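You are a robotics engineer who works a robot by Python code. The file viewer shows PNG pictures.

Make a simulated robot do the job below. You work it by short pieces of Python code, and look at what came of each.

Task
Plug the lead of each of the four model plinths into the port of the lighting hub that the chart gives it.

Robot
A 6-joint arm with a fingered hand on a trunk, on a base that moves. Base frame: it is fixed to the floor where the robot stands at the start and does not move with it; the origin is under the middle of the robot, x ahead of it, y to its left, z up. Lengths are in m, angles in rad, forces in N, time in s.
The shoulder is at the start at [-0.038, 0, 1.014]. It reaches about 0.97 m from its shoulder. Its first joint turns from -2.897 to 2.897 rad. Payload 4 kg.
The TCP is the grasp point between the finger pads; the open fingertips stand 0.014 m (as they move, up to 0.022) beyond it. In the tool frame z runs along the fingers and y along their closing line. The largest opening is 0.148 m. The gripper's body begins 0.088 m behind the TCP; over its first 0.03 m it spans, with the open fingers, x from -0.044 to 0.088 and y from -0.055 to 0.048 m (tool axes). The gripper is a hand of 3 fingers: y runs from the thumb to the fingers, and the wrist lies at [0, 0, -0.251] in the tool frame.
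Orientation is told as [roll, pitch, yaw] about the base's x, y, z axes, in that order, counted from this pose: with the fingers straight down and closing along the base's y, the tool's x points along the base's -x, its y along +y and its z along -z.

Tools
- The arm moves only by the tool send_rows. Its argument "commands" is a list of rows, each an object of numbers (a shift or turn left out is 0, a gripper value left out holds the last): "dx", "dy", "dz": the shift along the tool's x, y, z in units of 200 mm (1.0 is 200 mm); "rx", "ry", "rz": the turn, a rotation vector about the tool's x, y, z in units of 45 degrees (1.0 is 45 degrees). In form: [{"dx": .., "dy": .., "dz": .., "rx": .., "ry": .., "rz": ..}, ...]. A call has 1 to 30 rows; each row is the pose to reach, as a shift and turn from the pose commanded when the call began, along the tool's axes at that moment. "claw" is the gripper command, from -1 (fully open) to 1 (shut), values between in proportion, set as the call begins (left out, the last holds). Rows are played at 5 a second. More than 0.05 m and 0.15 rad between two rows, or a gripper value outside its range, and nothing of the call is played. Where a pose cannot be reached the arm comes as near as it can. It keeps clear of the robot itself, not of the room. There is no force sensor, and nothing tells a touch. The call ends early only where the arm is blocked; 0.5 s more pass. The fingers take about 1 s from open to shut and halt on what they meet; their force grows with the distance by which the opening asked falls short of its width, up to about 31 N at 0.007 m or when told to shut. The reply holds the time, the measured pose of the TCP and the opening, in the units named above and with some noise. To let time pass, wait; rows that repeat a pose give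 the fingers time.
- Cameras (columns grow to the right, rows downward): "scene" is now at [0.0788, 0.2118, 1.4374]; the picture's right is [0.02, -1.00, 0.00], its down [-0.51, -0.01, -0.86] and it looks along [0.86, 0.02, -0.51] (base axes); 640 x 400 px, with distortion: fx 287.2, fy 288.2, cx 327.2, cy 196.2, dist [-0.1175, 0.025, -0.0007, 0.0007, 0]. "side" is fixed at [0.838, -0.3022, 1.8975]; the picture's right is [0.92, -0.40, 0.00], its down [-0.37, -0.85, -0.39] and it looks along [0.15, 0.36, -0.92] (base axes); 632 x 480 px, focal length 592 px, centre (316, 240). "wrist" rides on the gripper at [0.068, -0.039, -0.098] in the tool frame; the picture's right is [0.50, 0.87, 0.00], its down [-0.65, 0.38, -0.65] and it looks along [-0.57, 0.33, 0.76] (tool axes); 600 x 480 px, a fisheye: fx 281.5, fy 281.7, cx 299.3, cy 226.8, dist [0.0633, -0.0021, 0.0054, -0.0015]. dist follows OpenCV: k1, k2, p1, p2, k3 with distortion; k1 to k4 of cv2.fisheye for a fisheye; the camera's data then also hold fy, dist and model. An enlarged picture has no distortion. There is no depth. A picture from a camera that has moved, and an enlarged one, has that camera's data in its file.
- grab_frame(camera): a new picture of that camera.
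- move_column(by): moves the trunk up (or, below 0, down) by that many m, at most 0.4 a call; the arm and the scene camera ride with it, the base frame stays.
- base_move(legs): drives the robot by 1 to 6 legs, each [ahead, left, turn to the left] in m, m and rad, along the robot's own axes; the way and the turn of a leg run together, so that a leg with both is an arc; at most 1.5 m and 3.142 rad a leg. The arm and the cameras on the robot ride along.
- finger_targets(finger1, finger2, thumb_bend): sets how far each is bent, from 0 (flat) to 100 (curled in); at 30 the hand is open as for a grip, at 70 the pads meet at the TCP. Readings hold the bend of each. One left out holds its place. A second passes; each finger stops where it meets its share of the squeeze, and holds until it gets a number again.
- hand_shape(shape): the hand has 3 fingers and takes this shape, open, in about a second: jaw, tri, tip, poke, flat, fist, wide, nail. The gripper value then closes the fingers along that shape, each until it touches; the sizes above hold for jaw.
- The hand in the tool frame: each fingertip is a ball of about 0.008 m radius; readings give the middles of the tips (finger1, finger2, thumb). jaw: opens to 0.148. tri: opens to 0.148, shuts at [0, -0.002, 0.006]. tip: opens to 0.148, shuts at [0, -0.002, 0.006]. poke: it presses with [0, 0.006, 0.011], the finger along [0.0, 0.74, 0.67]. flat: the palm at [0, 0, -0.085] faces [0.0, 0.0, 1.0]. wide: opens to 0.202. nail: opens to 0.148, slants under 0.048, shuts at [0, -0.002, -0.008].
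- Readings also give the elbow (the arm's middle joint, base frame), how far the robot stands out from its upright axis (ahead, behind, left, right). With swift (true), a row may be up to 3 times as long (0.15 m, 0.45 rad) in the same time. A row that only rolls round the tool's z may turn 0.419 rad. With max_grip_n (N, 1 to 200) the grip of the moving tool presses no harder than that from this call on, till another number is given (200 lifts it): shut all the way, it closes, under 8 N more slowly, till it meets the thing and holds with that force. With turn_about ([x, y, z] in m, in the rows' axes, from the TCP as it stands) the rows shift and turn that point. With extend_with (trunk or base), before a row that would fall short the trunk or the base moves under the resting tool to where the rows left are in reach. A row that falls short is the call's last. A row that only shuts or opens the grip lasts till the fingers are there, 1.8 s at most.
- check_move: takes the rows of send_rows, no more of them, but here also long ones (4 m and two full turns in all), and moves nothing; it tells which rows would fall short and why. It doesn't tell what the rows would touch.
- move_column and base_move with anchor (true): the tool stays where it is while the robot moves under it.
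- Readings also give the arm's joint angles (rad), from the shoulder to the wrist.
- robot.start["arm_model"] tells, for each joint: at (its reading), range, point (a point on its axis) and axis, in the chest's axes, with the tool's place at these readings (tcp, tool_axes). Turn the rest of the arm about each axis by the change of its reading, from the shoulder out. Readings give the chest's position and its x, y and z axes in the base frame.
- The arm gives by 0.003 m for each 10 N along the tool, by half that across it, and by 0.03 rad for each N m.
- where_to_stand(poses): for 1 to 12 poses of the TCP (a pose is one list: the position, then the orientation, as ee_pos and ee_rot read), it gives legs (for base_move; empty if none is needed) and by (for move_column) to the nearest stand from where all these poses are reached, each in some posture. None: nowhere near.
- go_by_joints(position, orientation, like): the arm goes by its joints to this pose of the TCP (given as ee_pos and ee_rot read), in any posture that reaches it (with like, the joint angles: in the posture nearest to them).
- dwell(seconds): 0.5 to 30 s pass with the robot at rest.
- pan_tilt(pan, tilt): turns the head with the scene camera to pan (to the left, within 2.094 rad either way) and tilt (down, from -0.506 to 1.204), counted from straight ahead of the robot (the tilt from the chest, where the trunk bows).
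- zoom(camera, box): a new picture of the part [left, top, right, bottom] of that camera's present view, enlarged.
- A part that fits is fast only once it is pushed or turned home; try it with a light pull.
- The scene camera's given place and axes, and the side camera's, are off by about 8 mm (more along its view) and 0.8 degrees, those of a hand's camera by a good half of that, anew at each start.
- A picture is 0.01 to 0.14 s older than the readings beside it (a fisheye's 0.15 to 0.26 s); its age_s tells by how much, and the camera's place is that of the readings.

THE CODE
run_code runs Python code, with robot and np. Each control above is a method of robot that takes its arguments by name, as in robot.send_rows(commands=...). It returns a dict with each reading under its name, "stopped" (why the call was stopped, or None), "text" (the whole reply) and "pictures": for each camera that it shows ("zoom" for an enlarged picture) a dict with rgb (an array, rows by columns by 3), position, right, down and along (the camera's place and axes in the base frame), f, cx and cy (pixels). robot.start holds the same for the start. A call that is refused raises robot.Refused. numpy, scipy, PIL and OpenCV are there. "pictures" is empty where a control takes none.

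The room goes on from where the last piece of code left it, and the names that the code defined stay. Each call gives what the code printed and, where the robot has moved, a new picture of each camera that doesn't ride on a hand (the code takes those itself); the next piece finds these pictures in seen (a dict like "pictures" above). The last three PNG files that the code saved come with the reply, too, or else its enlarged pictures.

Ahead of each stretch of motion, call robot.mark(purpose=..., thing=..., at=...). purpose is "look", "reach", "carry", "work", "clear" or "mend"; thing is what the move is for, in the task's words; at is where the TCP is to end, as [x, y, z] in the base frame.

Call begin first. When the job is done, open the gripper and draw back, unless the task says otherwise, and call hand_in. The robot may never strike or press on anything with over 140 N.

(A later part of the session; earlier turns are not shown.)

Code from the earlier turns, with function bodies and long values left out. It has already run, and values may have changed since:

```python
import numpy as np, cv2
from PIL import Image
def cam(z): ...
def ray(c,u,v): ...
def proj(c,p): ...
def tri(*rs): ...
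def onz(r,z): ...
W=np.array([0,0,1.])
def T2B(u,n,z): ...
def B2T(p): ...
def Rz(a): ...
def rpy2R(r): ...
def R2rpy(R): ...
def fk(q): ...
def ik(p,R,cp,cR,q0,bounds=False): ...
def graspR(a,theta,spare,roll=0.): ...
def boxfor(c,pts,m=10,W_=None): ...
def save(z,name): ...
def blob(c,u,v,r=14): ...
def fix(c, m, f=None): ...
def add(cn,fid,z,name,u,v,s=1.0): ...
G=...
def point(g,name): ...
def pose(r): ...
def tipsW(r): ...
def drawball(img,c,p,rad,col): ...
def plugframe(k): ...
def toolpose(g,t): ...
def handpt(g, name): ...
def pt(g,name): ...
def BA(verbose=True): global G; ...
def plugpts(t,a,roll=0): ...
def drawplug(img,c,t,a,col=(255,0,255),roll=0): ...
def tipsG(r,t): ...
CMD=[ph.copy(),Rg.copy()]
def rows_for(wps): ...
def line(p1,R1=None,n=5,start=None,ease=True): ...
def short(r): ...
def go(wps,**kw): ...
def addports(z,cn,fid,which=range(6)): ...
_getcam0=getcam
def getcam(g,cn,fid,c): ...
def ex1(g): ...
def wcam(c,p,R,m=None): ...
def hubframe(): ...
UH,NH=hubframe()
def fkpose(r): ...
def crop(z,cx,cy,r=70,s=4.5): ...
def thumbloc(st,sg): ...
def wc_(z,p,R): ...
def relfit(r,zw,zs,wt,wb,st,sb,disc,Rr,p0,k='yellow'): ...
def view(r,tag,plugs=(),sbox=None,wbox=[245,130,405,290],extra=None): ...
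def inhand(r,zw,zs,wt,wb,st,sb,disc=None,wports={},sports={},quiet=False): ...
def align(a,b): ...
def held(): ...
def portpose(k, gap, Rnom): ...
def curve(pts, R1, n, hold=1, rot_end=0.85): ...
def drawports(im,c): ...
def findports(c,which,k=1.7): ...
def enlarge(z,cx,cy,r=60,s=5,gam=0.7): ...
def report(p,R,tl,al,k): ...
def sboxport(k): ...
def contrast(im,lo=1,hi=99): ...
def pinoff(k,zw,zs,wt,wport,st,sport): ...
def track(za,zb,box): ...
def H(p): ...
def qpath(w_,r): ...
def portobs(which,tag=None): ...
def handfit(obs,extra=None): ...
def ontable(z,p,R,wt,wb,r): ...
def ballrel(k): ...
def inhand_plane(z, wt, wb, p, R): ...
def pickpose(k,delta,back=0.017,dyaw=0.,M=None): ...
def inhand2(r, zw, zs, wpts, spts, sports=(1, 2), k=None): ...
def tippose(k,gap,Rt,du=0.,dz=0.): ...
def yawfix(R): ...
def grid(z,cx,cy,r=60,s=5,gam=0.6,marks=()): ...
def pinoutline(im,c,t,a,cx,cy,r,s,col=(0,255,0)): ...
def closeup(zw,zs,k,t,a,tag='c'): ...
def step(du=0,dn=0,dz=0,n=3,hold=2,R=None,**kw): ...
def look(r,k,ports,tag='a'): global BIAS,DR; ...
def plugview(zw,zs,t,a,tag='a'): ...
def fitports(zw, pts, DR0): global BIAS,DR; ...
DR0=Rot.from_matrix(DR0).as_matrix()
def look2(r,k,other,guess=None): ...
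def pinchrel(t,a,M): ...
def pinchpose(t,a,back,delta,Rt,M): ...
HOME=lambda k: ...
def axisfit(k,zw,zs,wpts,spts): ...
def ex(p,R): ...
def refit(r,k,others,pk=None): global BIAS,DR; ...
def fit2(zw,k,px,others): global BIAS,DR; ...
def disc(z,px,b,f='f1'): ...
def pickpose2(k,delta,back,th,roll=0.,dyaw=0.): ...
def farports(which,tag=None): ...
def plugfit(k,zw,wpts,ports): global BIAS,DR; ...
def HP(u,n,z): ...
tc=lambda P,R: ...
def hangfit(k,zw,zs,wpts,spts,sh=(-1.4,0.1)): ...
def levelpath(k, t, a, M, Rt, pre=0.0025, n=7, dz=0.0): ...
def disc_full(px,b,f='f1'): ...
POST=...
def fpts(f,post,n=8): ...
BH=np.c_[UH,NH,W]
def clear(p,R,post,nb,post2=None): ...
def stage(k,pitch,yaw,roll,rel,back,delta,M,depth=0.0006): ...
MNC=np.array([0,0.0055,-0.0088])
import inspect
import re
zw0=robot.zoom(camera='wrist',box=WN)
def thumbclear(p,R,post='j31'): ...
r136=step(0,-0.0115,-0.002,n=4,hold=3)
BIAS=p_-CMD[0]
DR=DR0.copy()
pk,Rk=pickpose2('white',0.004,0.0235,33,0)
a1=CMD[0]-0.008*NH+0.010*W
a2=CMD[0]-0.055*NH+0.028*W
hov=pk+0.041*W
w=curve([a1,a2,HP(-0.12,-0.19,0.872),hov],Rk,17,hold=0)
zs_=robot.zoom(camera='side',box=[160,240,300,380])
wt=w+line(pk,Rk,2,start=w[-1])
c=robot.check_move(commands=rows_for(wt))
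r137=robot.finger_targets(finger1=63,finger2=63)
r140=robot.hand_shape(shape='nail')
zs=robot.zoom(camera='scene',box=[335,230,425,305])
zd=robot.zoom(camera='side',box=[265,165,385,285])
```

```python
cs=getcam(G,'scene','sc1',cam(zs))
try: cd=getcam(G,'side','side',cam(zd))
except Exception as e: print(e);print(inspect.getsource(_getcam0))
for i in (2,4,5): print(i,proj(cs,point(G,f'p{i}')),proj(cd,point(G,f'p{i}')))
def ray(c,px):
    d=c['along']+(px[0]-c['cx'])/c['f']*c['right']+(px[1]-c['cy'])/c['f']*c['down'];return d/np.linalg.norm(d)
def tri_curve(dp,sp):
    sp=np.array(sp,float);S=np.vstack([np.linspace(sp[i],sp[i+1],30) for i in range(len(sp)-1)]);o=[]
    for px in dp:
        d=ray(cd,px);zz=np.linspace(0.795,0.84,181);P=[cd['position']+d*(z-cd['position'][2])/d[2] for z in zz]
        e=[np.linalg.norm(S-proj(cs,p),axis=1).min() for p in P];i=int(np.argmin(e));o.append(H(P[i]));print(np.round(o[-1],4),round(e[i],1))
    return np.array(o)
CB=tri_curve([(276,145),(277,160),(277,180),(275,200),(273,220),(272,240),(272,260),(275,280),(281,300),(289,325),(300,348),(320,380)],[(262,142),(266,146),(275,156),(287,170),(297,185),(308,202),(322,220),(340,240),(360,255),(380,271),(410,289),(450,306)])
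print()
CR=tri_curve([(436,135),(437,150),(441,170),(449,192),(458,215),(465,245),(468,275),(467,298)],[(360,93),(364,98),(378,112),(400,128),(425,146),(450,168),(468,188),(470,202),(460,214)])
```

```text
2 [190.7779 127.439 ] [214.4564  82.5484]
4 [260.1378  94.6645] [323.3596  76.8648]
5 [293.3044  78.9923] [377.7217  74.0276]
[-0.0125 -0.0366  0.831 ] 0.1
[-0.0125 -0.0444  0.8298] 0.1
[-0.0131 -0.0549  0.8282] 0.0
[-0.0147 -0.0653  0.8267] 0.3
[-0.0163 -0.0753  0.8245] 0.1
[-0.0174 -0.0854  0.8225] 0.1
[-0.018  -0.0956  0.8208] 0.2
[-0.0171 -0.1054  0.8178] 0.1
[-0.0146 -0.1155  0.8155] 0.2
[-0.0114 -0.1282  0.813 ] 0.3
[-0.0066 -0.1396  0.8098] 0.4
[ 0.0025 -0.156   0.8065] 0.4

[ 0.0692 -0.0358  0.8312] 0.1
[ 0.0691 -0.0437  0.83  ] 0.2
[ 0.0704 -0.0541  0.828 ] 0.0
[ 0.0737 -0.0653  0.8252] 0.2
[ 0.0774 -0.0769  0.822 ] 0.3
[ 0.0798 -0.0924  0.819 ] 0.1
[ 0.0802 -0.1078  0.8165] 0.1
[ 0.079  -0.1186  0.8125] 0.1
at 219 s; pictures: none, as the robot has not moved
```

```python
from scipy.interpolate import interp1d
def dense(C,off):
    C=C+off;d=np.r_[0,np.cumsum(np.linalg.norm(np.diff(C,axis=0),axis=1))];return interp1d(d,C,axis=0)(np.linspace(0,d[-1],60))
CBd=dense(CB,np.array([-0.0012,0,0.0015]));CRd=dense(CR,np.array([0.0008,0,0.0015]))
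RAD=[0.008,0.0085,0.010,0.0115]
def cabclear(p,R,post):
    o=[]
    for f,C in (('f2',CBd),('f1',CRd)):
        P,rr=fpts(f,post);X=(P@R.T+p-HP(0,0,0))@BH
        o.append((np.linalg.norm(X[:,None]-C[None],axis=2)-rr[:,None]-0.0018).min())
    return o
def evals(pitch,yaw,roll,rel,back,depth=0.0008):
    p,R=stage(4,pitch,yaw,roll,rel,back,0.0027,MNC,depth);c=clear(p,R,'nail',[3,6]);c2=clear(p,R,'j64',[3,6]);tb=thumbclear(p,R,'j31');cb=cabclear(p,R,'nail')
    return dict(top=tb[0],btn=tb[1],bench=1000*min(c['bench'],c2['bench']),nb3=1000*c['nb3'],nb3o=1000*c2['nb3'],nb6=1000*min(c['nb6'],c2['nb6']),cb=1000*cb[0],cr=1000*cb[1])
res=[]
for back in (0.021,0.0235):
  for pitch in (12,15,18,21,24):
    for yaw in (0,5,10,15,20):
      for roll in (-10,0,5,10,15,20,25,30):
        e=evals(pitch,yaw,roll,33,back);res.append((min(e['top'],e['btn'],e['bench'],e['nb3'],e['nb3o'],e['nb6']),back,pitch,yaw,roll,e))
for back in (0.021,0.0235):
  for yaw in (0,5,10,15,20):
    rr=sorted([r for r in res if r[1]==back and r[3]==yaw],key=lambda r:-r[0])[:3]
    for r in rr: print('%.1f back %.4f pitch %d yaw %d roll %d'%r[:5],{k:round(float(v),1) for k,v in r[5].items()})
```

```text
2.2 back 0.0210 pitch 24 yaw 0 roll 5 {'top': 6.9, 'btn': 2.6, 'bench': 2.2, 'nb3': 2.6, 'nb3o': 5.2, 'nb6': 15.2, 'cb': 0.4, 'cr': 1.8}
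1.2 back 0.0210 pitch 24 yaw 0 roll 0 {'top': 7.0, 'btn': 1.2, 'bench': 4.7, 'nb3': 4.2, 'nb3o': 7.3, 'nb6': 14.6, 'cb': 1.0, 'cr': 1.6}
0.9 back 0.0210 pitch 21 yaw 0 roll 5 {'top': 5.2, 'btn': 1.0, 'bench': 3.9, 'nb3': 0.9, 'nb3o': 3.6, 'nb6': 14.1, 'cb': -0.5, 'cr': 0.3}
1.1 back 0.0210 pitch 24 yaw 5 roll 5 {'top': 6.9, 'btn': 1.1, 'bench': 2.2, 'nb3': 3.8, 'nb3o': 5.3, 'nb6': 10.7, 'cb': -4.5, 'cr': -4.2}
0.6 back 0.0210 pitch 24 yaw 5 roll 0 {'top': 7.0, 'btn': 0.6, 'bench': 4.7, 'nb3': 5.5, 'nb3o': 7.4, 'nb6': 9.9, 'cb': -4.7, 'cr': -4.0}
0.3 back 0.0210 pitch 21 yaw 5 roll 10 {'top': 4.8, 'btn': 0.8, 'bench': 1.4, 'nb3': 0.3, 'nb3o': 1.7, 'nb6': 10.4, 'cb': -7.6, 'cr': -5.8}
0.7 back 0.0210 pitch 24 yaw 10 roll 0 {'top': 7.0, 'btn': 0.7, 'bench': 4.7, 'nb3': 7.0, 'nb3o': 8.3, 'nb6': 5.4, 'cb': -8.8, 'cr': -8.9}
0.4 back 0.0210 pitch 24 yaw 10 roll 5 {'top': 6.9, 'btn': 0.4, 'bench': 2.2, 'nb3': 5.3, 'nb3o': 6.3, 'nb6': 6.7, 'cb': -10.0, 'cr': -8.9}
-0.2 back 0.0210 pitch 24 yaw 10 roll -10 {'top': 6.5, 'btn': 0.6, 'bench': -0.2, 'nb3': 10.3, 'nb3o': 12.3, 'nb6': 4.8, 'cb': -10.0, 'cr': -7.1}
0.9 back 0.0210 pitch 24 yaw 15 roll 0 {'top': 7.0, 'btn': 0.9, 'bench': 4.7, 'nb3': 9.0, 'nb3o': 9.8, 'nb6': 1.7, 'cb': -7.8, 'cr': -8.5}
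0.4 back 0.0210 pitch 24 yaw 15 roll 5 {'top': 6.9, 'btn': 0.4, 'bench': 2.2, 'nb3': 7.6, 'nb3o': 8.1, 'nb6': 3.5, 'cb': -6.4, 'cr': -7.8}
-0.2 back 0.0210 pitch 24 yaw 15 roll 10 {'top': 6.5, 'btn': -0.1, 'bench': -0.2, 'nb3': 6.6, 'nb3o': 6.5, 'nb6': 5.9, 'cb': -3.5, 'cr': -6.3}
0.7 back 0.0210 pitch 24 yaw 20 roll 5 {'top': 6.9, 'btn': 0.7, 'bench': 2.2, 'nb3': 10.4, 'nb3o': 10.3, 'nb6': 2.1, 'cb': 0.6, 'cr': -2.1}
-0.2 back 0.0210 pitch 24 yaw 20 roll 10 {'top': 6.5, 'btn': -0.1, 'bench': -0.2, 'nb3': 9.7, 'nb3o': 8.8, 'nb6': 4.4, 'cb': 2.7, 'cr': -0.4}
-0.5 back 0.0210 pitch 24 yaw 20 roll 0 {'top': 7.0, 'btn': 1.3, 'bench': 4.7, 'nb3': 11.4, 'nb3o': 11.9, 'nb6': -0.5, 'cb': -1.5, 'cr': -3.0}
1.4 back 0.0235 pitch 24 yaw 0 roll 0 {'top': 6.0, 'btn': 1.4, 'bench': 3.7, 'nb3': 5.3, 'nb3o': 8.8, 'nb6': 16.4, 'cb': 0.4, 'cr': 2.4}
1.2 back 0.0235 pitch 24 yaw 0 roll 5 {'top': 5.9, 'btn': 2.8, 'bench': 1.2, 'nb3': 3.8, 'nb3o': 6.8, 'nb6': 17.0, 'cb': -0.1, 'cr': 2.6}
0.8 back 0.0235 pitch 21 yaw 0 roll 5 {'top': 4.3, 'btn': 0.8, 'bench': 3.0, 'nb3': 1.9, 'nb3o': 5.1, 'nb6': 15.9, 'cb': -0.4, 'cr': 1.0}
1.2 back 0.0235 pitch 24 yaw 5 roll 5 {'top': 5.9, 'btn': 1.4, 'bench': 1.2, 'nb3': 5.0, 'nb3o': 7.0, 'nb6': 12.6, 'cb': -5.3, 'cr': -3.6}
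0.8 back 0.0235 pitch 24 yaw 5 roll 0 {'top': 6.0, 'btn': 0.8, 'bench': 3.7, 'nb3': 6.7, 'nb3o': 9.1, 'nb6': 11.7, 'cb': -5.3, 'cr': -3.4}
0.5 back 0.0235 pitch 21 yaw 5 roll 10 {'top': 3.9, 'btn': 0.6, 'bench': 0.5, 'nb3': 2.1, 'nb3o': 3.7, 'nb6': 12.3, 'cb': -8.1, 'cr': -5.2}
0.9 back 0.0235 pitch 24 yaw 10 roll 0 {'top': 6.0, 'btn': 0.9, 'bench': 3.7, 'nb3': 8.4, 'nb3o': 10.1, 'nb6': 7.4, 'cb': -9.3, 'cr': -8.7}
0.6 back 0.0235 pitch 24 yaw 10 roll 5 {'top': 5.9, 'btn': 0.6, 'bench': 1.2, 'nb3': 7.0, 'nb3o': 8.3, 'nb6': 8.5, 'cb': -10.7, 'cr': -8.3}
-1.1 back 0.0235 pitch 18 yaw 10 roll 15 {'top': 1.6, 'btn': -1.1, 'bench': -0.1, 'nb3': 3.1, 'nb3o': 1.9, 'nb6': 8.5, 'cb': -5.6, 'cr': -9.2}
1.3 back 0.0235 pitch 24 yaw 15 roll 0 {'top': 6.0, 'btn': 1.3, 'bench': 3.7, 'nb3': 10.7, 'nb3o': 11.8, 'nb6': 3.5, 'cb': -6.8, 'cr': -8.5}
0.7 back 0.0235 pitch 24 yaw 15 roll 5 {'top': 5.9, 'btn': 0.7, 'bench': 1.2, 'nb3': 9.5, 'nb3o': 10.0, 'nb6': 5.5, 'cb': -5.6, 'cr': -8.1}
-1.0 back 0.0235 pitch 21 yaw 15 roll -10 {'top': 3.9, 'btn': -1.0, 'bench': 0.5, 'nb3': 12.3, 'nb3o': 14.2, 'nb6': 0.1, 'cb': -8.0, 'cr': -9.4}
1.3 back 0.0235 pitch 24 yaw 20 roll 0 {'top': 6.0, 'btn': 1.8, 'bench': 3.7, 'nb3': 13.3, 'nb3o': 13.8, 'nb6': 1.3, 'cb': -0.4, 'cr': -3.1}
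1.0 back 0.0235 pitch 24 yaw 20 roll 5 {'top': 5.9, 'btn': 1.0, 'bench': 1.2, 'nb3': 12.4, 'nb3o': 12.1, 'nb6': 3.8, 'cb': 1.6, 'cr': -2.0}
-1.2 back 0.0235 pitch 24 yaw 20 roll 10 {'top': 5.5, 'btn': -0.0, 'bench': -1.2, 'nb3': 11.8, 'nb3o': 10.6, 'nb6': 6.6, 'cb': 3.9, 'cr': -0.4}
at 219 s; pictures: none, as the robot has not moved
```

```python
rs=[k for k in globals() if re.fullmatch(r'r\d+[a-z]?',k) and isinstance(globals()[k],dict) and 'bend' in globals()[k]]
for k in sorted(rs,key=lambda s:globals()[s]['t']):
    r=globals()[k]
    if r['t']>135: continue
    p,R=pose(r);tp=np.array(r['fingertips']);c=H(p+R@tp[:2].mean(0))
    print(k,r['t'],r['shape'][:4],[int(b) for b in r['bend']],'pinch',np.round(c*1000,1),'lean %.0f'%np.degrees(np.arccos(-R[2,2])),'half %.1f'%(500*(tp[0,0]-tp[1,0])),'tz %.1f'%(1000*tp[:2,2].mean()),'thumb %.0f'%(1000*tp[2,1]))
print(H(point(G,'yellow_t')),H(point(G,'red_t')))
```

```text
r1 4.5 jaw [30, 30, 30] pinch [ -14.6 -393.7 1049. ] lean 0 half 70.7 tz 5.9 thumb -82
r2 5.8 fing [57, 57, 32] pinch [   6.5 -409.1 1045.6] lean 0 half 27.2 tz 9.4 thumb -82
r3 9.3 fing [60, 60, 32] pinch [  38.8 -257.1  881.8] lean 48 half 23.6 tz 6.6 thumb -82
r4 11.8 fing [63, 63, 32] pinch [  39.2 -238.   821. ] lean 48 half 17.9 tz 6.1 thumb -82
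r5 13.1 fing [63, 63, 32] pinch [  39.3 -238.   807.6] lean 48 half 18.3 tz 6.2 thumb -82
r6 14.0 fing [66, 65, 32] pinch [  38.6 -235.7  809.4] lean 48 half 12.6 tz 8.7 thumb -82
r7 15.4 fing [66, 65, 32] pinch [  29.5 -215.2  846.3] lean 48 half 9.3 tz 9.2 thumb -82
r8 17.8 fing [63, 63, 32] pinch [  39.3 -237.   808.2] lean 48 half 17.8 tz 6.5 thumb -82
r9 18.5 fing [64, 63, 32] pinch [  39.1 -238.1  808.5] lean 48 half 18.3 tz 5.6 thumb -82
r10 19.8 fing [66, 66, 32] pinch [  41.4 -237.   808.7] lean 48 half 12.2 tz 6.0 thumb -82
r11 20.8 fing [66, 66, 32] pinch [  41.2 -236.9  818.2] lean 48 half 12.3 tz 7.2 thumb -82
r12 22.1 fing [69, 70, 32] pinch [  40.8 -233.2  823. ] lean 48 half 8.0 tz 6.5 thumb -82
r13 24.3 fing [65, 65, 32] pinch [  42.  -235.6  808.7] lean 48 half 14.7 tz 6.3 thumb -82
r14 24.9 fing [65, 65, 32] pinch [  40.5 -236.6  809.2] lean 48 half 14.5 tz 5.8 thumb -82
r15 26.0 fing [66, 67, 32] pinch [  41.5 -235.5  810. ] lean 48 half 12.8 tz 5.9 thumb -82
r16 27.0 fing [66, 67, 32] pinch [  42.4 -235.7  822. ] lean 48 half 12.9 tz 8.2 thumb -82
r17 29.7 fing [66, 67, 32] pinch [-70.8 -45.2 836.1] lean 47 half 12.9 tz 8.2 thumb -82
r18 30.7 fing [66, 67, 32] pinch [-69.4 -29.5 836.5] lean 47 half 12.9 tz 8.2 thumb -82
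r19 32.0 fing [67, 70, 32] pinch [-67.5 -22.1 840.6] lean 47 half 9.6 tz 5.8 thumb -82
r20 35.6 fing [65, 65, 32] pinch [-44.2 -34.5 816.3] lean 52 half 14.7 tz 6.2 thumb -82
r21 36.4 fing [65, 65, 32] pinch [-43.7 -31.8 811.5] lean 52 half 14.7 tz 6.2 thumb -82
r22 36.9 fing [65, 65, 32] pinch [-43.7 -31.9 811.5] lean 52 half 14.7 tz 6.2 thumb -82
r23 37.4 fing [65, 65, 32] pinch [-43.9 -32.7 811.4] lean 52 half 14.7 tz 6.2 thumb -82
r24 38.7 fing [66, 67, 32] pinch [-43.3 -30.7 812.9] lean 52 half 12.7 tz 7.2 thumb -82
r25 40.5 fing [65, 65, 32] pinch [-42.8 -31.9 808.7] lean 52 half 15.2 tz 6.2 thumb -82
r26 41.7 fing [66, 66, 32] pinch [-41.8 -30.1 809. ] lean 52 half 11.2 tz 7.2 thumb -82
r27 42.9 fing [66, 66, 32] pinch [-48.2 -42.7 822.2] lean 52 half 11.7 tz 7.2 thumb -82
r28 43.9 fing [70, 70, 32] pinch [-47.4 -41.1 825.1] lean 52 half 6.7 tz 6.6 thumb -82
r29 44.8 fing [65, 65, 32] pinch [-48.6 -44.3 821.9] lean 52 half 14.9 tz 5.9 thumb -82
r30 46.3 fing [65, 65, 32] pinch [-45.6 -42.3 809.5] lean 52 half 15.1 tz 6.0 thumb -82
r31 47.6 fing [66, 66, 32] pinch [-44.9 -40.3 808.1] lean 52 half 12.9 tz 6.4 thumb -82
r32 48.7 fing [66, 66, 32] pinch [-42.9 -39.3 821.2] lean 52 half 12.2 tz 7.5 thumb -82
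r33 51.4 fing [67, 67, 32] pinch [-69.9 -41.1 839.5] lean 52 half 11.0 tz 7.2 thumb -82
r34 52.3 fing [67, 67, 32] pinch [-49.2 -62.  860.3] lean 52 half 11.0 tz 7.2 thumb -82
r35 53.2 nail [31, 31, 32] pinch [-49.4 -81.3 833.1] lean 52 half 68.6 tz 6.9 thumb -82
r36 56.2 nail [71, 71, 59] pinch [-49.3 -73.1 868.2] lean 52 half 14.5 tz -8.2 thumb -17
r37 57.5 fing [71, 71, 38] pinch [-49.4 -73.8 867.8] lean 52 half 14.6 tz -8.3 thumb -41
r38 58.8 fing [73, 73, 32] pinch [-49.7 -70.7 868.7] lean 52 half 9.3 tz -6.6 thumb -66
r39 59.6 fing [74, 74, 32] pinch [-49.6 -69.2 869.2] lean 52 half 7.3 tz -5.7 thumb -71
r40 62.6 fing [71, 71, 31] pinch [-50.1 -62.8 865.3] lean 52 half 7.4 tz 1.9 thumb -88
r41 63.5 nail [30, 31, 32] pinch [-48.6 -82.4 833. ] lean 52 half 70.4 tz 6.0 thumb -80
r42 68.6 nail [70, 70, 57] pinch [-45.  -55.8 822.7] lean 41 half 15.8 tz -7.9 thumb -20
r43 69.7 nail [70, 70, 57] pinch [-46.7 -56.2 810.3] lean 41 half 15.8 tz -7.9 thumb -20
r44 70.4 nail [70, 70, 57] pinch [-45.9 -56.  810.7] lean 41 half 16.3 tz -7.9 thumb -20
r45 76.4 nail [72, 73, 61] pinch [-45.3 -55.1 810.2] lean 41 half 11.9 tz -8.0 thumb -12
r46 77.3 nail [72, 73, 61] pinch [-45.6 -53.1 817.3] lean 41 half 11.9 tz -8.0 thumb -12
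r47 79.2 nail [72, 73, 61] pinch [-69.7 -90.3 823. ] lean 41 half 11.9 tz -8.0 thumb -12
r48 80.2 fing [72, 72, 57] pinch [-69.1 -90.8 823.2] lean 41 half 12.3 tz -8.7 thumb -25
r49 82.7 fing [72, 72, 41] pinch [-69.1 -90.8 823.2] lean 41 half 12.3 tz -8.7 thumb -28
r50 84.6 fing [72, 72, 41] pinch [-67.4 -85.5 841.3] lean 41 half 12.3 tz -8.7 thumb -28
r51 85.5 fing [72, 72, 36] pinch [-67.4 -85.5 841.2] lean 41 half 12.3 tz -8.7 thumb -44
r52 86.5 fing [72, 72, 35] pinch [-67.4 -85.5 841.2] lean 41 half 12.3 tz -8.7 thumb -45
r53 90.1 fing [72, 72, 31] pinch [-67.4 -85.5 841.2] lean 41 half 12.3 tz -8.7 thumb -76
r54 92.3 fing [72, 72, 33] pinch [-69.9 -30.7 831.6] lean 46 half 12.6 tz -8.0 thumb -76
r55 93.4 fing [72, 72, 32] pinch [-70.1 -26.2 832.6] lean 46 half 12.6 tz -8.0 thumb -76
r56 94.4 fing [72, 72, 32] pinch [-68.  -21.2 830.7] lean 46 half 12.6 tz -8.0 thumb -76
r57 95.5 fing [72, 72, 31] pinch [-69.6 -19.2 831.8] lean 46 half 12.6 tz -8.0 thumb -76
r58 97.0 fing [72, 72, 33] pinch [-70.5 -19.  835.5] lean 46 half 12.3 tz -8.2 thumb -76
r59 98.1 fing [72, 73, 33] pinch [-70.4 -16.8 835.6] lean 46 half 12.3 tz -8.2 thumb -76
r60 98.9 fing [72, 73, 32] pinch [-70.4 -16.8 835.7] lean 46 half 12.3 tz -8.2 thumb -82
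r61 100.1 fing [70, 71, 33] pinch [-70.8 -14.6 831.2] lean 46 half 11.1 tz -2.0 thumb -82
r62 101.5 fing [69, 70, 33] pinch [-71.1 -13.3 836.7] lean 46 half 10.9 tz -0.3 thumb -82
r63 103.2 fing [71, 72, 30] pinch [-69.6  -9.5 843.4] lean 46 half 6.5 tz -0.9 thumb -85
r64 104.3 fing [72, 72, 31] pinch [-72.1 -29.1 846. ] lean 46 half 6.3 tz -1.2 thumb -86
r65 105.2 fing [62, 62, 30] pinch [-72.9 -28.1 836. ] lean 46 half 19.6 tz 6.2 thumb -86
r66 106.5 fing [62, 62, 31] pinch [-67.7 -30.4 822. ] lean 46 half 19.6 tz 6.2 thumb -86
r67 107.8 fing [67, 66, 31] pinch [-68.2 -26.1 825.2] lean 46 half 10.9 tz 8.2 thumb -86
r68 110.0 fing [70, 64, 31] pinch [-73.5 -26.2 835.2] lean 40 half 11.2 tz 8.0 thumb -86
r69 111.5 fing [70, 64, 31] pinch [-72.3 -24.1 835.4] lean 40 half 10.5 tz 8.2 thumb -86
r70 113.0 fing [71, 63, 31] pinch [-70.9 -20.6 835.6] lean 40 half 10.7 tz 7.1 thumb -86
r71 114.1 fing [63, 63, 31] pinch [-65.4 -23.2 831.4] lean 40 half 17.6 tz 5.7 thumb -86
r72 115.4 fing [63, 63, 31] pinch [-70.4 -42.3 831.8] lean 40 half 17.4 tz 5.8 thumb -86
r73 116.3 fing [67, 68, 31] pinch [-70.1 -39.1 833.9] lean 40 half 10.6 tz 6.2 thumb -86
r74 117.8 fing [68, 68, 31] pinch [-68.9 -33.9 834.2] lean 40 half 10.6 tz 6.0 thumb -86
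r75 119.7 fing [69, 67, 31] pinch [-68.6 -26.3 836.6] lean 40 half 11.3 tz 6.4 thumb -86
r76 121.2 fing [63, 63, 31] pinch [-69.7 -28.8 831.9] lean 40 half 19.0 tz 6.0 thumb -86
r77 122.3 fing [63, 63, 30] pinch [-69.4 -42.6 831.1] lean 40 half 18.5 tz 5.8 thumb -87
r78 123.2 fing [63, 63, 30] pinch [-69.9 -42.1 827.1] lean 40 half 18.5 tz 5.8 thumb -87
r79 124.5 fing [69, 69, 30] pinch [-69.1 -39.5 828.2] lean 40 half 9.2 tz 7.2 thumb -87
r80 125.6 fing [65, 65, 30] pinch [-70.4 -39.7 828.9] lean 40 half 15.3 tz 6.2 thumb -87
r81 126.5 fing [65, 65, 30] pinch [-69.3 -41.3 830.8] lean 40 half 14.8 tz 6.1 thumb -87
r82 127.2 fing [65, 65, 30] pinch [-69.7 -37.2 834.9] lean 40 half 14.8 tz 6.1 thumb -87
r83 128.5 fing [69, 68, 30] pinch [-69.7 -34.  835.4] lean 40 half 8.7 tz 8.0 thumb -87
r84 129.9 fing [68, 69, 30] pinch [-68.  -31.9 834.9] lean 40 half 9.6 tz 6.7 thumb -87
r85 131.0 fing [69, 68, 30] pinch [-70.8 -29.6 834.9] lean 40 half 9.4 tz 6.8 thumb -87
r86 132.1 fing [69, 67, 30] pinch [-72.4 -32.2 836.7] lean 40 half 9.4 tz 6.8 thumb -87
r87 133.0 fing [71, 68, 30] pinch [-72.6 -34.3 839.2] lean 40 half 7.8 tz 6.2 thumb -87
r88 134.0 fing [63, 63, 30] pinch [-70.8 -40.2 833.7] lean 40 half 17.6 tz 6.6 thumb -87
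[-0.0375 -0.0348  0.8049] [-0.0603 -0.2263  0.8049]
at 219 s; pictures: none, as the robot has not moved
```

```python
def curtain(p,R,post):
    # least room to a lead, counting the space under it as taken
    o=[]
    for f,C in (('f2',CBd),('f1',CRd)):
        P,rr=fpts(f,post);X=(P@R.T+p-HP(0,0,0))@BH;d=X[:,None]-C[None];hz=np.hypot(d[...,0],d[...,1])
        dist=np.where(d[...,2]>0,np.hypot(hz,d[...,2]),hz)-rr[:,None]-0.0018
        o.append(dist.min())
    return o
def evals2(pitch,yaw,roll,rel,back,delta,depth):
    p,R=stage(4,pitch,yaw,roll,rel,back,delta,MNC,depth);c=clear(p,R,'nail',[3,6]);tb=thumbclear(p,R,'j31');cb=curtain(p,R,'nail')
    return dict(top=tb[0],btn=tb[1],bench=1000*c['bench'],nb3=1000*c['nb3'],nb6=1000*c['nb6'],cb=1000*cb[0],cr=1000*cb[1])
for rel,delta in ((33,0.0027),(37,0.0032),(41,0.0036),(45,0.004)):
  res=[]
  for pitch in (0,3,6,9,12,15,18):
    for yaw in (0,4,8,12,16):
      for roll in (15,20,24,28,32,36):
        e=evals2(pitch,yaw,roll,rel,0.0235,delta,0.001);res.append((min(e['top'],e['btn'],e['bench'],e['nb3'],e['nb6'],e['cb']+4,e['cr']+4),pitch,yaw,roll,e))
  print('rel',rel)
  for yaw in (0,4,8,12,16):
    for r in sorted([r for r in res if r[2]==yaw],key=lambda r:-r[0])[:2]: print('  %.1f pitch %d yaw %d roll %d'%r[:4],{k:round(float(v),1) for k,v in r[4].items()})
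```

```text
rel 33
  -3.4 pitch 15 yaw 0 roll 28 {'top': -3.0, 'btn': 11.8, 'bench': -0.9, 'nb3': -3.4, 'nb6': 21.0, 'cb': -6.6, 'cr': -2.8}
  -4.0 pitch 12 yaw 0 roll 24 {'top': -4.0, 'btn': 9.6, 'bench': 2.9, 'nb3': -4.0, 'nb6': 17.8, 'cb': -6.3, 'cr': -2.6}
  -3.7 pitch 12 yaw 4 roll 20 {'top': -3.1, 'btn': 4.6, 'bench': 4.8, 'nb3': -2.1, 'nb6': 12.6, 'cb': -7.3, 'cr': -7.7}
  -4.0 pitch 12 yaw 4 roll 24 {'top': -4.0, 'btn': 6.8, 'bench': 2.9, 'nb3': -1.2, 'nb6': 14.4, 'cb': -5.2, 'cr': -7.8}
  -6.5 pitch 18 yaw 8 roll 28 {'top': -1.1, 'btn': 6.7, 'bench': -3.3, 'nb3': 2.7, 'nb6': 17.5, 'cb': -2.9, 'cr': -10.5}
  -6.6 pitch 6 yaw 8 roll 15 {'top': -6.6, 'btn': -1.6, 'bench': 11.5, 'nb3': 0.5, 'nb6': 4.6, 'cb': -3.9, 'cr': -9.6}
  -5.6 pitch 12 yaw 12 roll 28 {'top': -5.1, 'btn': 3.1, 'bench': 1.1, 'nb3': 6.2, 'nb6': 11.2, 'cb': 2.1, 'cr': -9.6}
  -5.7 pitch 15 yaw 12 roll 28 {'top': -3.0, 'btn': 3.6, 'bench': -0.9, 'nb3': 5.9, 'nb6': 13.5, 'cb': 1.2, 'cr': -9.7}
  -5.2 pitch 12 yaw 16 roll 24 {'top': -4.0, 'btn': -1.8, 'bench': 2.9, 'nb3': 8.2, 'nb6': 7.2, 'cb': 3.7, 'cr': -9.2}
  -5.2 pitch 18 yaw 16 roll 20 {'top': 0.8, 'btn': -2.4, 'bench': 0.8, 'nb3': 7.6, 'nb6': 9.7, 'cb': 2.0, 'cr': -9.2}
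rel 37
  -2.1 pitch 12 yaw 0 roll 32 {'top': -1.9, 'btn': 17.0, 'bench': -2.1, 'nb3': -1.5, 'nb6': 23.0, 'cb': -2.7, 'cr': -1.4}
  -2.5 pitch 9 yaw 0 roll 28 {'top': -2.5, 'btn': 14.5, 'bench': 2.9, 'nb3': -2.0, 'nb6': 19.6, 'cb': -2.6, 'cr': -1.1}
  -2.6 pitch 9 yaw 4 roll 28 {'top': -2.5, 'btn': 11.8, 'bench': 2.9, 'nb3': 0.5, 'nb6': 16.2, 'cb': -1.5, 'cr': -6.6}
  -2.6 pitch 6 yaw 4 roll 20 {'top': -2.3, 'btn': 6.5, 'bench': 8.7, 'nb3': -1.4, 'nb6': 11.3, 'cb': -3.6, 'cr': -6.6}
  -4.4 pitch 3 yaw 8 roll 15 {'top': -3.4, 'btn': -0.0, 'bench': 13.4, 'nb3': 0.7, 'nb6': 4.8, 'cb': -2.7, 'cr': -8.4}
  -5.7 pitch 0 yaw 8 roll 15 {'top': -5.7, 'btn': -0.3, 'bench': 15.6, 'nb3': 1.5, 'nb6': 4.3, 'cb': -0.9, 'cr': -5.8}
  -5.7 pitch 15 yaw 12 roll 20 {'top': 3.6, 'btn': 3.1, 'bench': 2.5, 'nb3': 4.0, 'nb6': 10.2, 'cb': -1.7, 'cr': -9.7}
  -5.7 pitch 0 yaw 12 roll 15 {'top': -5.7, 'btn': -3.5, 'bench': 15.6, 'nb3': 4.3, 'nb6': -0.3, 'cb': 1.2, 'cr': -8.8}
  -5.2 pitch 12 yaw 16 roll 20 {'top': 1.7, 'btn': -0.5, 'bench': 4.6, 'nb3': 7.0, 'nb6': 6.2, 'cb': 2.1, 'cr': -9.2}
  -5.3 pitch 6 yaw 16 roll 24 {'top': -3.3, 'btn': 0.1, 'bench': 6.8, 'nb3': 8.5, 'nb6': 3.8, 'cb': 5.2, 'cr': -9.3}
rel 41
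  -0.7 pitch 9 yaw 0 roll 32 {'top': 0.4, 'btn': 19.9, 'bench': -0.7, 'nb3': -0.7, 'nb6': 22.9, 'cb': -1.0, 'cr': 0.6}
  -0.9 pitch 6 yaw 0 roll 28 {'top': 0.0, 'btn': 17.2, 'bench': 4.6, 'nb3': -0.9, 'nb6': 19.7, 'cb': -0.9, 'cr': 0.3}
  -1.1 pitch 6 yaw 4 roll 28 {'top': 0.0, 'btn': 14.5, 'bench': 4.6, 'nb3': 1.2, 'nb6': 16.1, 'cb': 0.1, 'cr': -5.1}
  -1.3 pitch 9 yaw 4 roll 28 {'top': 1.9, 'btn': 14.8, 'bench': 2.6, 'nb3': 0.1, 'nb6': 17.5, 'cb': -1.9, 'cr': -5.3}
  -2.9 pitch 0 yaw 8 roll 15 {'top': -0.3, 'btn': 1.5, 'bench': 15.2, 'nb3': 1.1, 'nb6': 5.0, 'cb': -1.3, 'cr': -6.9}
  -5.3 pitch 3 yaw 8 roll 15 {'top': 1.8, 'btn': 2.2, 'bench': 13.0, 'nb3': 0.3, 'nb6': 5.6, 'cb': -3.1, 'cr': -9.3}
  -5.7 pitch 0 yaw 12 roll 15 {'top': -0.3, 'btn': -1.5, 'bench': 15.2, 'nb3': 3.8, 'nb6': 0.5, 'cb': 0.8, 'cr': -9.7}
  -5.9 pitch 12 yaw 12 roll 15 {'top': 7.4, 'btn': 4.0, 'bench': 6.7, 'nb3': 2.9, 'nb6': 6.5, 'cb': -3.2, 'cr': -9.9}
  -5.4 pitch 15 yaw 16 roll 15 {'top': 9.0, 'btn': 4.5, 'bench': 4.7, 'nb3': 6.3, 'nb6': 6.9, 'cb': 0.2, 'cr': -9.4}
  -5.4 pitch 9 yaw 16 roll 20 {'top': 4.5, 'btn': 2.6, 'bench': 6.3, 'nb3': 6.7, 'nb6': 5.1, 'cb': 2.3, 'cr': -9.4}
rel 45
  0.8 pitch 3 yaw 0 roll 32 {'top': 0.8, 'btn': 22.8, 'bench': 4.3, 'nb3': 2.1, 'nb6': 21.8, 'cb': 2.6, 'cr': 2.5}
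  0.6 pitch 0 yaw 0 roll 28 {'top': 0.6, 'btn': 19.7, 'bench': 8.6, 'nb3': 2.0, 'nb6': 18.9, 'cb': 2.7, 'cr': 1.9}
  0.7 pitch 3 yaw 4 roll 32 {'top': 0.8, 'btn': 20.2, 'bench': 4.3, 'nb3': 3.8, 'nb6': 18.1, 'cb': 3.9, 'cr': -3.3}
  0.5 pitch 6 yaw 4 roll 32 {'top': 2.6, 'btn': 20.5, 'bench': 0.8, 'nb3': 2.5, 'nb6': 19.6, 'cb': 1.8, 'cr': -3.5}
  -3.6 pitch 0 yaw 8 roll 15 {'top': 4.9, 'btn': 4.7, 'bench': 14.8, 'nb3': 0.6, 'nb6': 5.6, 'cb': -1.7, 'cr': -7.6}
  -4.7 pitch 0 yaw 8 roll 36 {'top': -3.2, 'btn': 20.0, 'bench': 4.7, 'nb3': 9.0, 'nb6': 15.5, 'cb': 9.1, 'cr': -8.7}
  -5.9 pitch 0 yaw 12 roll 15 {'top': 4.9, 'btn': 2.3, 'bench': 14.8, 'nb3': 3.3, 'nb6': 1.3, 'cb': 0.3, 'cr': -9.9}
  -6.1 pitch 9 yaw 12 roll 32 {'top': 4.4, 'btn': 16.2, 'bench': -2.7, 'nb3': 6.7, 'nb6': 16.1, 'cb': 4.1, 'cr': -10.1}
  -5.5 pitch 6 yaw 16 roll 15 {'top': 8.6, 'btn': 4.0, 'bench': 10.5, 'nb3': 5.5, 'nb6': 1.0, 'cb': 1.1, 'cr': -9.5}
  -5.5 pitch 0 yaw 16 roll 15 {'top': 4.9, 'btn': 0.1, 'bench': 14.8, 'nb3': 6.1, 'nb6': -2.8, 'cb': 3.0, 'cr': -9.5}
at 219 s; pictures: none, as the robot has not moved
```

```python
POST['nailr']=[(0.0113,-0.0093),(0.0326,-0.0128),(0.0527,-0.0413),(0.034,-0.093)]
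MNR=np.array([0,0.0056,-0.0093])
def evals3(pitch,yaw,roll,rel,back,delta,depth,post,M):
    p,R=stage(4,pitch,yaw,roll,rel,back,delta,M,depth);c=clear(p,R,post,[3,6]);tb=thumbclear(p,R,'j31');cb=curtain(p,R,post)
    return dict(top=tb[0],btn=tb[1],bench=1000*c['bench'],nb3=1000*c['nb3'],nb6=1000*c['nb6'],cb=1000*cb[0],cr=1000*cb[1])
for name,back,post,M in (('body',0.0235,'nail',MNC),('relief',0.031,'nailr',MNR)):
 for depth,pitches,yaws,rels in ((0.001,(0,3,6,9,12),(0,4,8),(39,44,49)),(0.004,(0,3),(0,3),(44,49,54)),(0.008,(0,),(0,),(44,49,54))):
  for rel in rels:
    res=[]
    for pitch in pitches:
      for yaw in yaws:
        for roll in (12,16,20,24,28,32,36):
            e=evals3(pitch,yaw,roll,rel,back,0.0027,depth,post,M);res.append((min(e['top'],e['btn'],e['bench'],e['nb3'],e['nb6'],e['cb']+6,e['cr']+12),pitch,yaw,roll,e))
    r=max(res,key=lambda r:r[0]);print(name,depth,'rel',rel,' %.1f pitch %d yaw %d roll %d'%r[:4],{k:round(float(v),1) for k,v in r[4].items()})
```

```text
body 0.001 rel 39  0.9 pitch 12 yaw 8 roll 24 {'top': 2.3, 'btn': 8.2, 'bench': 1.9, 'nb3': 1.1, 'nb6': 14.0, 'cb': -3.7, 'cr': -11.1}
body 0.001 rel 44  2.3 pitch 6 yaw 8 roll 28 {'top': 2.3, 'btn': 13.6, 'bench': 3.3, 'nb3': 2.5, 'nb6': 14.8, 'cb': 0.2, 'cr': -9.3}
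body 0.001 rel 49  3.6 pitch 0 yaw 8 roll 28 {'top': 3.6, 'btn': 16.5, 'bench': 6.8, 'nb3': 3.6, 'nb6': 13.5, 'cb': 2.8, 'cr': -7.1}
body 0.004 rel 44  -0.5 pitch 3 yaw 3 roll 28 {'top': 0.6, 'btn': 16.4, 'bench': 5.6, 'nb3': -0.5, 'nb6': 15.8, 'cb': 0.2, 'cr': -2.9}
body 0.004 rel 49  1.7 pitch 0 yaw 3 roll 32 {'top': 1.7, 'btn': 22.6, 'bench': 4.5, 'nb3': 2.2, 'nb6': 18.8, 'cb': 2.9, 'cr': 0.0}
body 0.004 rel 54  1.4 pitch 0 yaw 3 roll 32 {'top': 6.4, 'btn': 26.5, 'bench': 1.6, 'nb3': 1.4, 'nb6': 20.7, 'cb': 2.1, 'cr': 2.0}
body 0.008 rel 44  -1.6 pitch 0 yaw 0 roll 28 {'top': -1.6, 'btn': 18.5, 'bench': 7.6, 'nb3': 0.1, 'nb6': 15.1, 'cb': 1.7, 'cr': 0.1}
body 0.008 rel 49  1.1 pitch 0 yaw 0 roll 32 {'top': 1.7, 'btn': 24.7, 'bench': 4.5, 'nb3': 1.1, 'nb6': 19.5, 'cb': 2.9, 'cr': 3.0}
body 0.008 rel 54  0.4 pitch 0 yaw 0 roll 32 {'top': 6.4, 'btn': 28.3, 'bench': 1.6, 'nb3': 0.4, 'nb6': 21.5, 'cb': 2.3, 'cr': 4.8}
relief 0.001 rel 39  2.5 pitch 12 yaw 8 roll 16 {'top': 2.5, 'btn': 5.1, 'bench': 5.7, 'nb3': 6.7, 'nb6': 14.4, 'cb': -3.4, 'cr': -8.9}
relief 0.001 rel 44  4.0 pitch 9 yaw 8 roll 20 {'top': 5.4, 'btn': 11.0, 'bench': 5.5, 'nb3': 6.4, 'nb6': 16.0, 'cb': -2.0, 'cr': -7.8}
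relief 0.001 rel 49  6.2 pitch 3 yaw 8 roll 24 {'top': 6.5, 'btn': 15.8, 'bench': 7.8, 'nb3': 7.0, 'nb6': 16.3, 'cb': 1.4, 'cr': -5.8}
relief 0.004 rel 44  1.4 pitch 3 yaw 3 roll 24 {'top': 1.4, 'btn': 13.7, 'bench': 8.7, 'nb3': 2.0, 'nb6': 18.1, 'cb': -0.7, 'cr': -0.7}
relief 0.004 rel 49  3.4 pitch 0 yaw 3 roll 28 {'top': 3.4, 'btn': 19.8, 'bench': 8.6, 'nb3': 3.7, 'nb6': 20.2, 'cb': 2.5, 'cr': 1.7}
relief 0.004 rel 54  2.9 pitch 0 yaw 3 roll 32 {'top': 6.2, 'btn': 27.2, 'bench': 2.9, 'nb3': 4.3, 'nb6': 23.5, 'cb': 3.5, 'cr': 4.6}
relief 0.008 rel 44  -0.4 pitch 0 yaw 0 roll 24 {'top': -0.4, 'btn': 15.3, 'bench': 11.1, 'nb3': -0.4, 'nb6': 17.7, 'cb': 0.1, 'cr': 2.5}
relief 0.008 rel 49  1.5 pitch 0 yaw 0 roll 32 {'top': 1.5, 'btn': 24.5, 'bench': 5.7, 'nb3': 2.3, 'nb6': 22.8, 'cb': 3.0, 'cr': 5.9}
relief 0.008 rel 54  1.5 pitch 0 yaw 0 roll 32 {'top': 6.2, 'btn': 28.3, 'bench': 2.9, 'nb3': 1.5, 'nb6': 24.4, 'cb': 2.2, 'cr': 7.7}
at 219 s; pictures: none, as the robot has not moved
```

```python
for k in ('r43','r44','r45','r46','r94','r95','r96','r97','r118','r119','r120','r121','r122','r123'):
    r=globals()[k];p,R=pose(r);tp=np.array(r['fingertips'])
    cp=np.array(r['chest position']);cR=np.array(r['chest axes']).T
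    print(k,'lean %.0f'%np.degrees(np.arccos(-R[2,2])),'ee z',r['ee_pos'][2],'balls z',[round(float((p+R@t)[2]),4) for t in tp],tp.tolist(),r['width'])
Image.fromarray(np.hstack([cv2.resize(enlarge(zw0,290,430,110,3,0.6),(600,600))])).save('g.png')
```

```text
r43 lean 41 ee z 0.8104 balls z [0.8098, 0.8108, 0.8294] [[0.0158, 0.0096, -0.0078], [-0.0158, 0.0087, -0.0081], [0.0003, -0.02, -0.0077]] 0.0207
r44 lean 41 ee z 0.8102 balls z [0.8108, 0.8106, 0.8292] [[0.0168, 0.008, -0.0078], [-0.0158, 0.0087, -0.0081], [0.0003, -0.02, -0.0077]] 0.0212
r45 lean 41 ee z 0.8078 balls z [0.8101, 0.8104, 0.8227] [[0.0124, 0.0051, -0.0076], [-0.0115, 0.0056, -0.0084], [0.0001, -0.0116, -0.0096]] 0.0122
r46 lean 41 ee z 0.8149 balls z [0.8172, 0.8175, 0.8298] [[0.0124, 0.0051, -0.0076], [-0.0115, 0.0056, -0.0084], [0.0001, -0.0116, -0.0096]] 0.0122
r94 lean 33 ee z 0.8103 balls z [0.8117, 0.8136, 0.8271] [[0.0157, 0.0094, -0.0085], [-0.0165, 0.0083, -0.0083], [-0.0002, -0.0189, -0.0078]] 0.0212
r95 lean 33 ee z 0.8091 balls z [0.8105, 0.8123, 0.8258] [[0.0157, 0.0094, -0.0085], [-0.0165, 0.0083, -0.0083], [-0.0002, -0.0189, -0.0078]] 0.0212
r96 lean 33 ee z 0.8087 balls z [0.814, 0.8146, 0.8237] [[0.0124, 0.0041, -0.0096], [-0.0129, 0.005, -0.0095], [-0.0001, -0.0112, -0.0106]] 0.0107
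r97 lean 33 ee z 0.8163 balls z [0.8199, 0.8222, 0.8298] [[0.0111, 0.0053, -0.0083], [-0.0129, 0.005, -0.0095], [0.0, -0.0091, -0.0102]] 0.0105
r118 lean 33 ee z 0.8072 balls z [0.8099, 0.8095, 0.8243] [[0.0159, 0.0089, -0.0089], [-0.0162, 0.0089, -0.0085], [-0.0011, -0.0186, -0.0084]] 0.0211
r119 lean 33 ee z 0.8074 balls z [0.8095, 0.8097, 0.8245] [[0.0158, 0.0092, -0.0084], [-0.0162, 0.0089, -0.0085], [-0.0011, -0.0186, -0.0084]] 0.0209
r120 lean 33 ee z 0.805 balls z [0.8096, 0.8093, 0.8199] [[0.0115, 0.0057, -0.0091], [-0.0119, 0.0058, -0.0089], [0.0004, -0.0113, -0.0104]] 0.012
r121 lean 33 ee z 0.8149 balls z [0.8195, 0.8192, 0.8298] [[0.0115, 0.0057, -0.0091], [-0.0119, 0.0058, -0.0089], [0.0004, -0.0113, -0.0104]] 0.0117
r122 lean 36 ee z 0.8264 balls z [0.8304, 0.8301, 0.8412] [[0.0119, 0.0046, -0.0081], [-0.0119, 0.0053, -0.0084], [0.0002, -0.0114, -0.01]] 0.0108
r123 lean 36 ee z 0.8264 balls z [0.8308, 0.8307, 0.8424] [[0.0118, 0.0059, -0.0095], [-0.012, 0.0053, -0.0092], [-0.0002, -0.0244, -0.0022]] 0.0171
at 219 s; pictures: g.png
```

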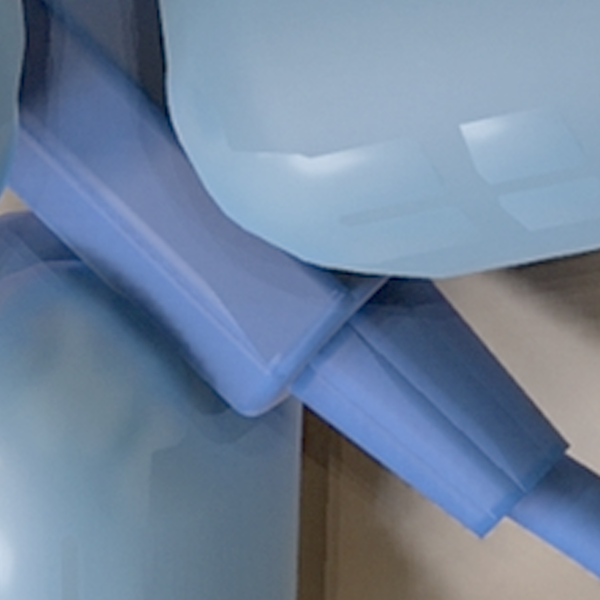

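```python
MNR=np.array([0,0.005,-0.0093])
t_,a_=plugframe('white')
BIAS=np.array([UH,NH,W]).T@np.array([0.0005,0.001,-0.0015]);DR=DR0.copy()
Rw=graspR(a_,np.radians(39),'thumb')
pk,Rk=pinchpose(t_,a_,0.031,0.0051,Rw,MNR)
robot.mark(purpose='reach',thing='beetle lead plug (white)',at=[float(x) for x in pk])
hv=pk+0.012*W
w=[tuple(CMD)]*2+line(hv,Rk,5)
qpath(w[2:],r140)
r141=go(w+[w[-1]]*3,claw=0.78,max_grip_n=200)
zwh,zs=view(r141,'a',[(t_,a_)],wbox=[215,115,385,285])
cw=wc_(zwh,CMD[0]+BIAS,DR@CMD[1])
for d in (-0.0013,0.0055,0.0315,0.0415): print(d,proj(cw,t_-d*a_))
pinchrel(t_,a_,MNR)
```

```text
[0.01 0.25 2.18 1.51 0.34 1.07] 0.0 pinch [-0.1591 -0.2558  0.8457] thumb [-0.1622 -0.1726  0.8854]
[0.02 0.27 2.21 1.66 0.36 0.91] 0.0 pinch [-0.1589 -0.258   0.8385] thumb [-0.162  -0.1757  0.8801]
[0.03 0.29 2.23 1.8  0.39 0.76] 0.0 pinch [-0.1588 -0.2604  0.8305] thumb [-0.1618 -0.1793  0.8742]
[0.04 0.31 2.25 1.91 0.43 0.64] 0.0 pinch [-0.1587 -0.2625  0.8233] thumb [-0.1617 -0.1825  0.8689]
[0.05 0.32 2.26 1.97 0.45 0.56] 0.0 pinch [-0.1586 -0.264   0.8184] thumb [-0.1616 -0.1847  0.8653]
t 223.5 stop None ee-cmd [0.0009 0.0004 0.0007] rot [ 0.0004 -0.0021  0.0008] bend [71.0, 71.0, 59.0] tips [[0.0144, 0.0071, -0.0082], [-0.0138, 0.008, -0.0078]] q [0.047, 0.318, 0.0, 2.255, 1.967, 0.449, 0.567]
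-0.0013 [212.425  235.5322]
0.0055 [243.2033 266.9194]
0.0315 [367.8074 393.9892]
0.0415 [418.8829 446.0752]
pinch: right 0.0000 fwd -0.0310 up 0.0171
at 224 s; pictures: scene, side, a_w.png, a_s.png
```

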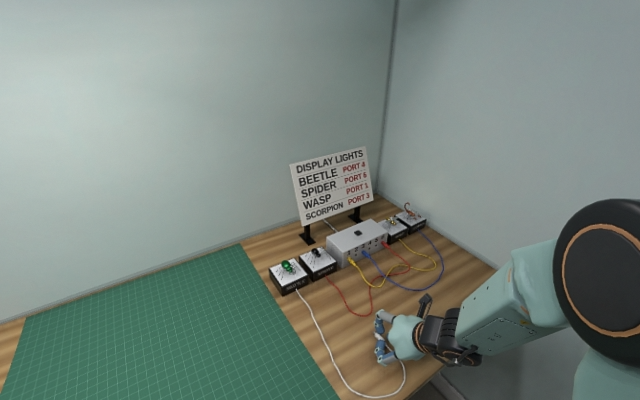

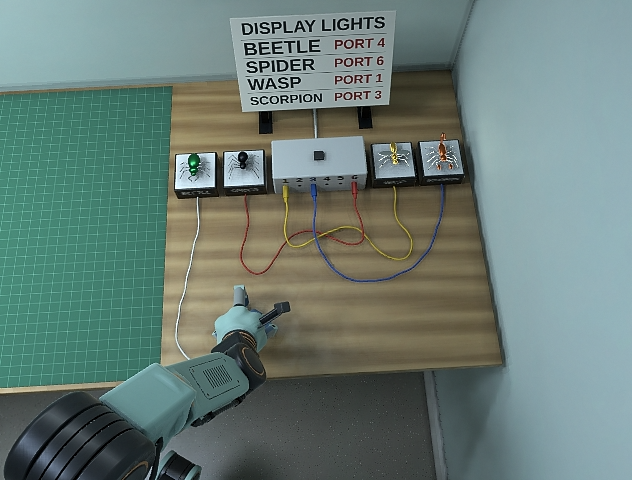

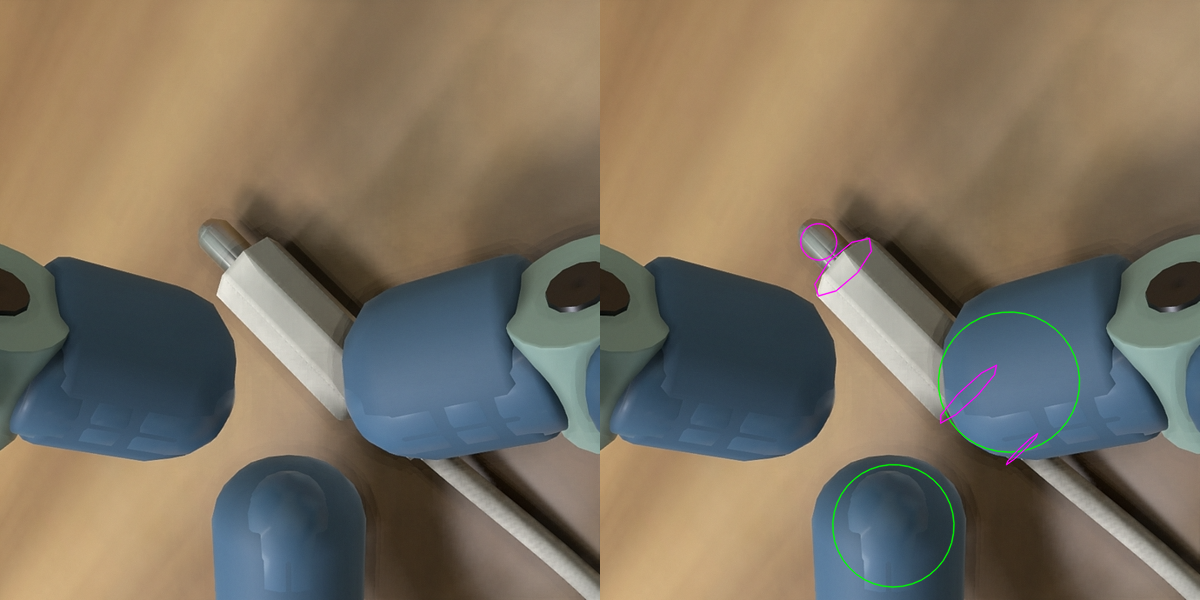

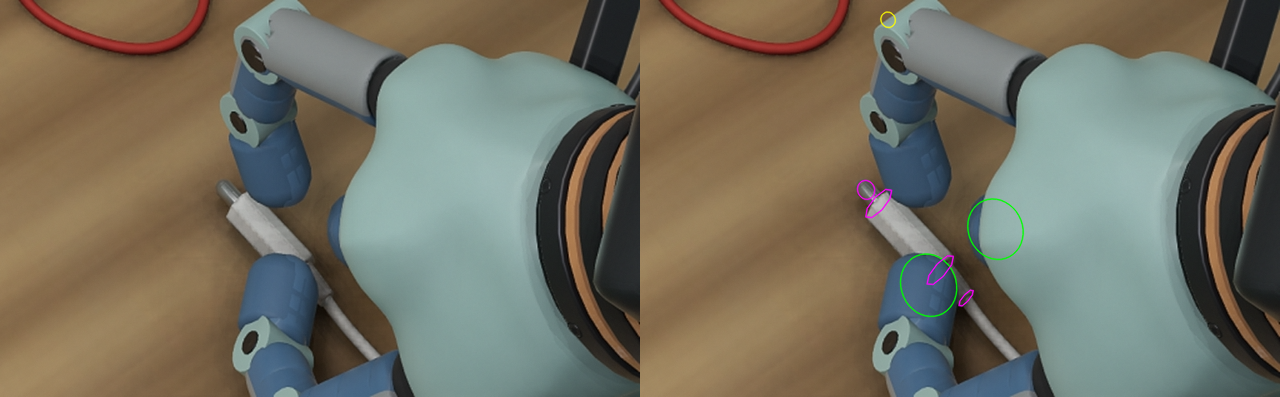

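```python
Image.fromarray(np.hstack([grid(zwh,235,260,60,5,1.0,marks=[proj(cw,t_-d*a_) for d in (-0.0013,0.0055)]),grid(zwh,385,430,75,4,1.0,marks=[proj(cw,t_-d*a_) for d in (0.0315,0.0415)])])).save('g.png')
```

```text
at 224 s; pictures: g.png
```

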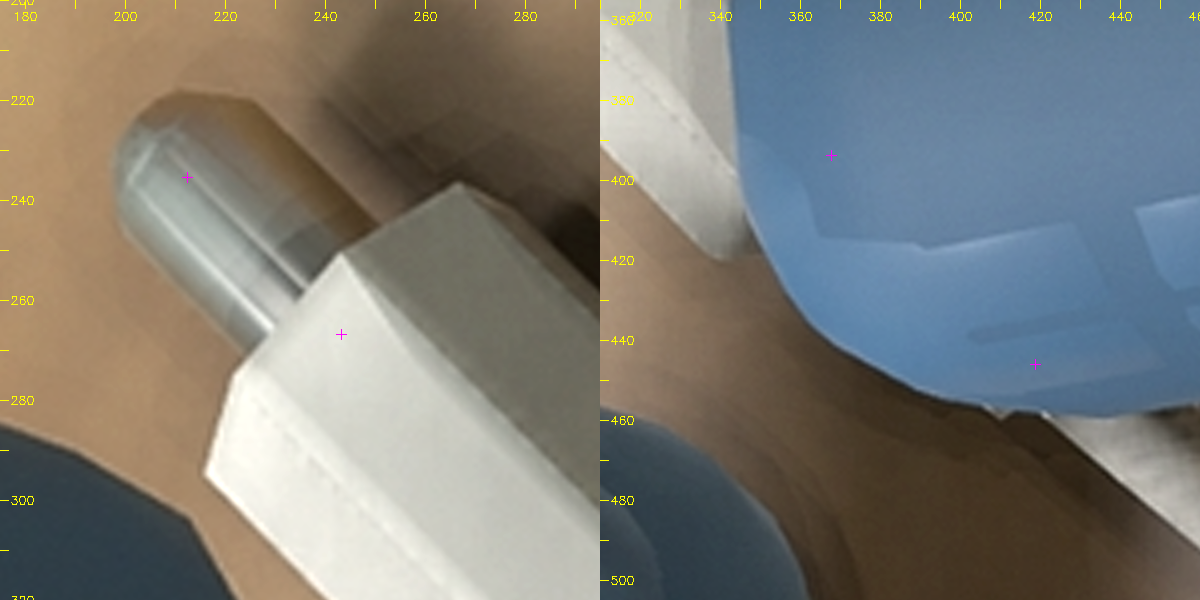

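```python
plugfit('white',zwh,{-0.0013:(212.3,233),0.0055:(245,267.2),0.0415:(423.3,446.5)},[2,4])
pinchrel(t_,a_,MNR)
pk,Rk=pinchpose(t_,a_,0.031,0.0051,Rw,MNR);print((pk-CMD[0])@np.c_[UH,NH,W],pk[2])
p,R=CMD[0]+BIAS,DR@CMD[1];print([H(p+R@np.array(t)) for t in r141['fingertips']])
cs=getcam(G,'scene','sc1',cam(zs));print([proj(cs,p+R@np.array(t)) for t in r141['fingertips']])
```

```text
hand shift (u,n,z) [-0.0009  0.0005 -0.0009] +- [0.0006 0.0007 0.0012] rot [-0.0002  0.0001 -0.0002] res [ 0.4  0.4 -0.1 -0.5 -0.3  0.1]
bias [-0.0004  0.0015 -0.0024]
pinch: right -0.0009 fwd -0.0329 up 0.0125
pinch: right -0.0009 fwd -0.0305 up 0.0162
[ 0.0009 -0.0005 -0.0111] 0.8083761936636349
[array([-0.1452, -0.2614,  0.8189]), array([-0.1734, -0.2629,  0.8181]), array([-0.1605, -0.2434,  0.8337])]
[array([351.0674, 230.7294]), array([284.1986, 286.6818]), array([276.7414, 178.7753])]
at 224 s; pictures: none, as the robot has not moved
```

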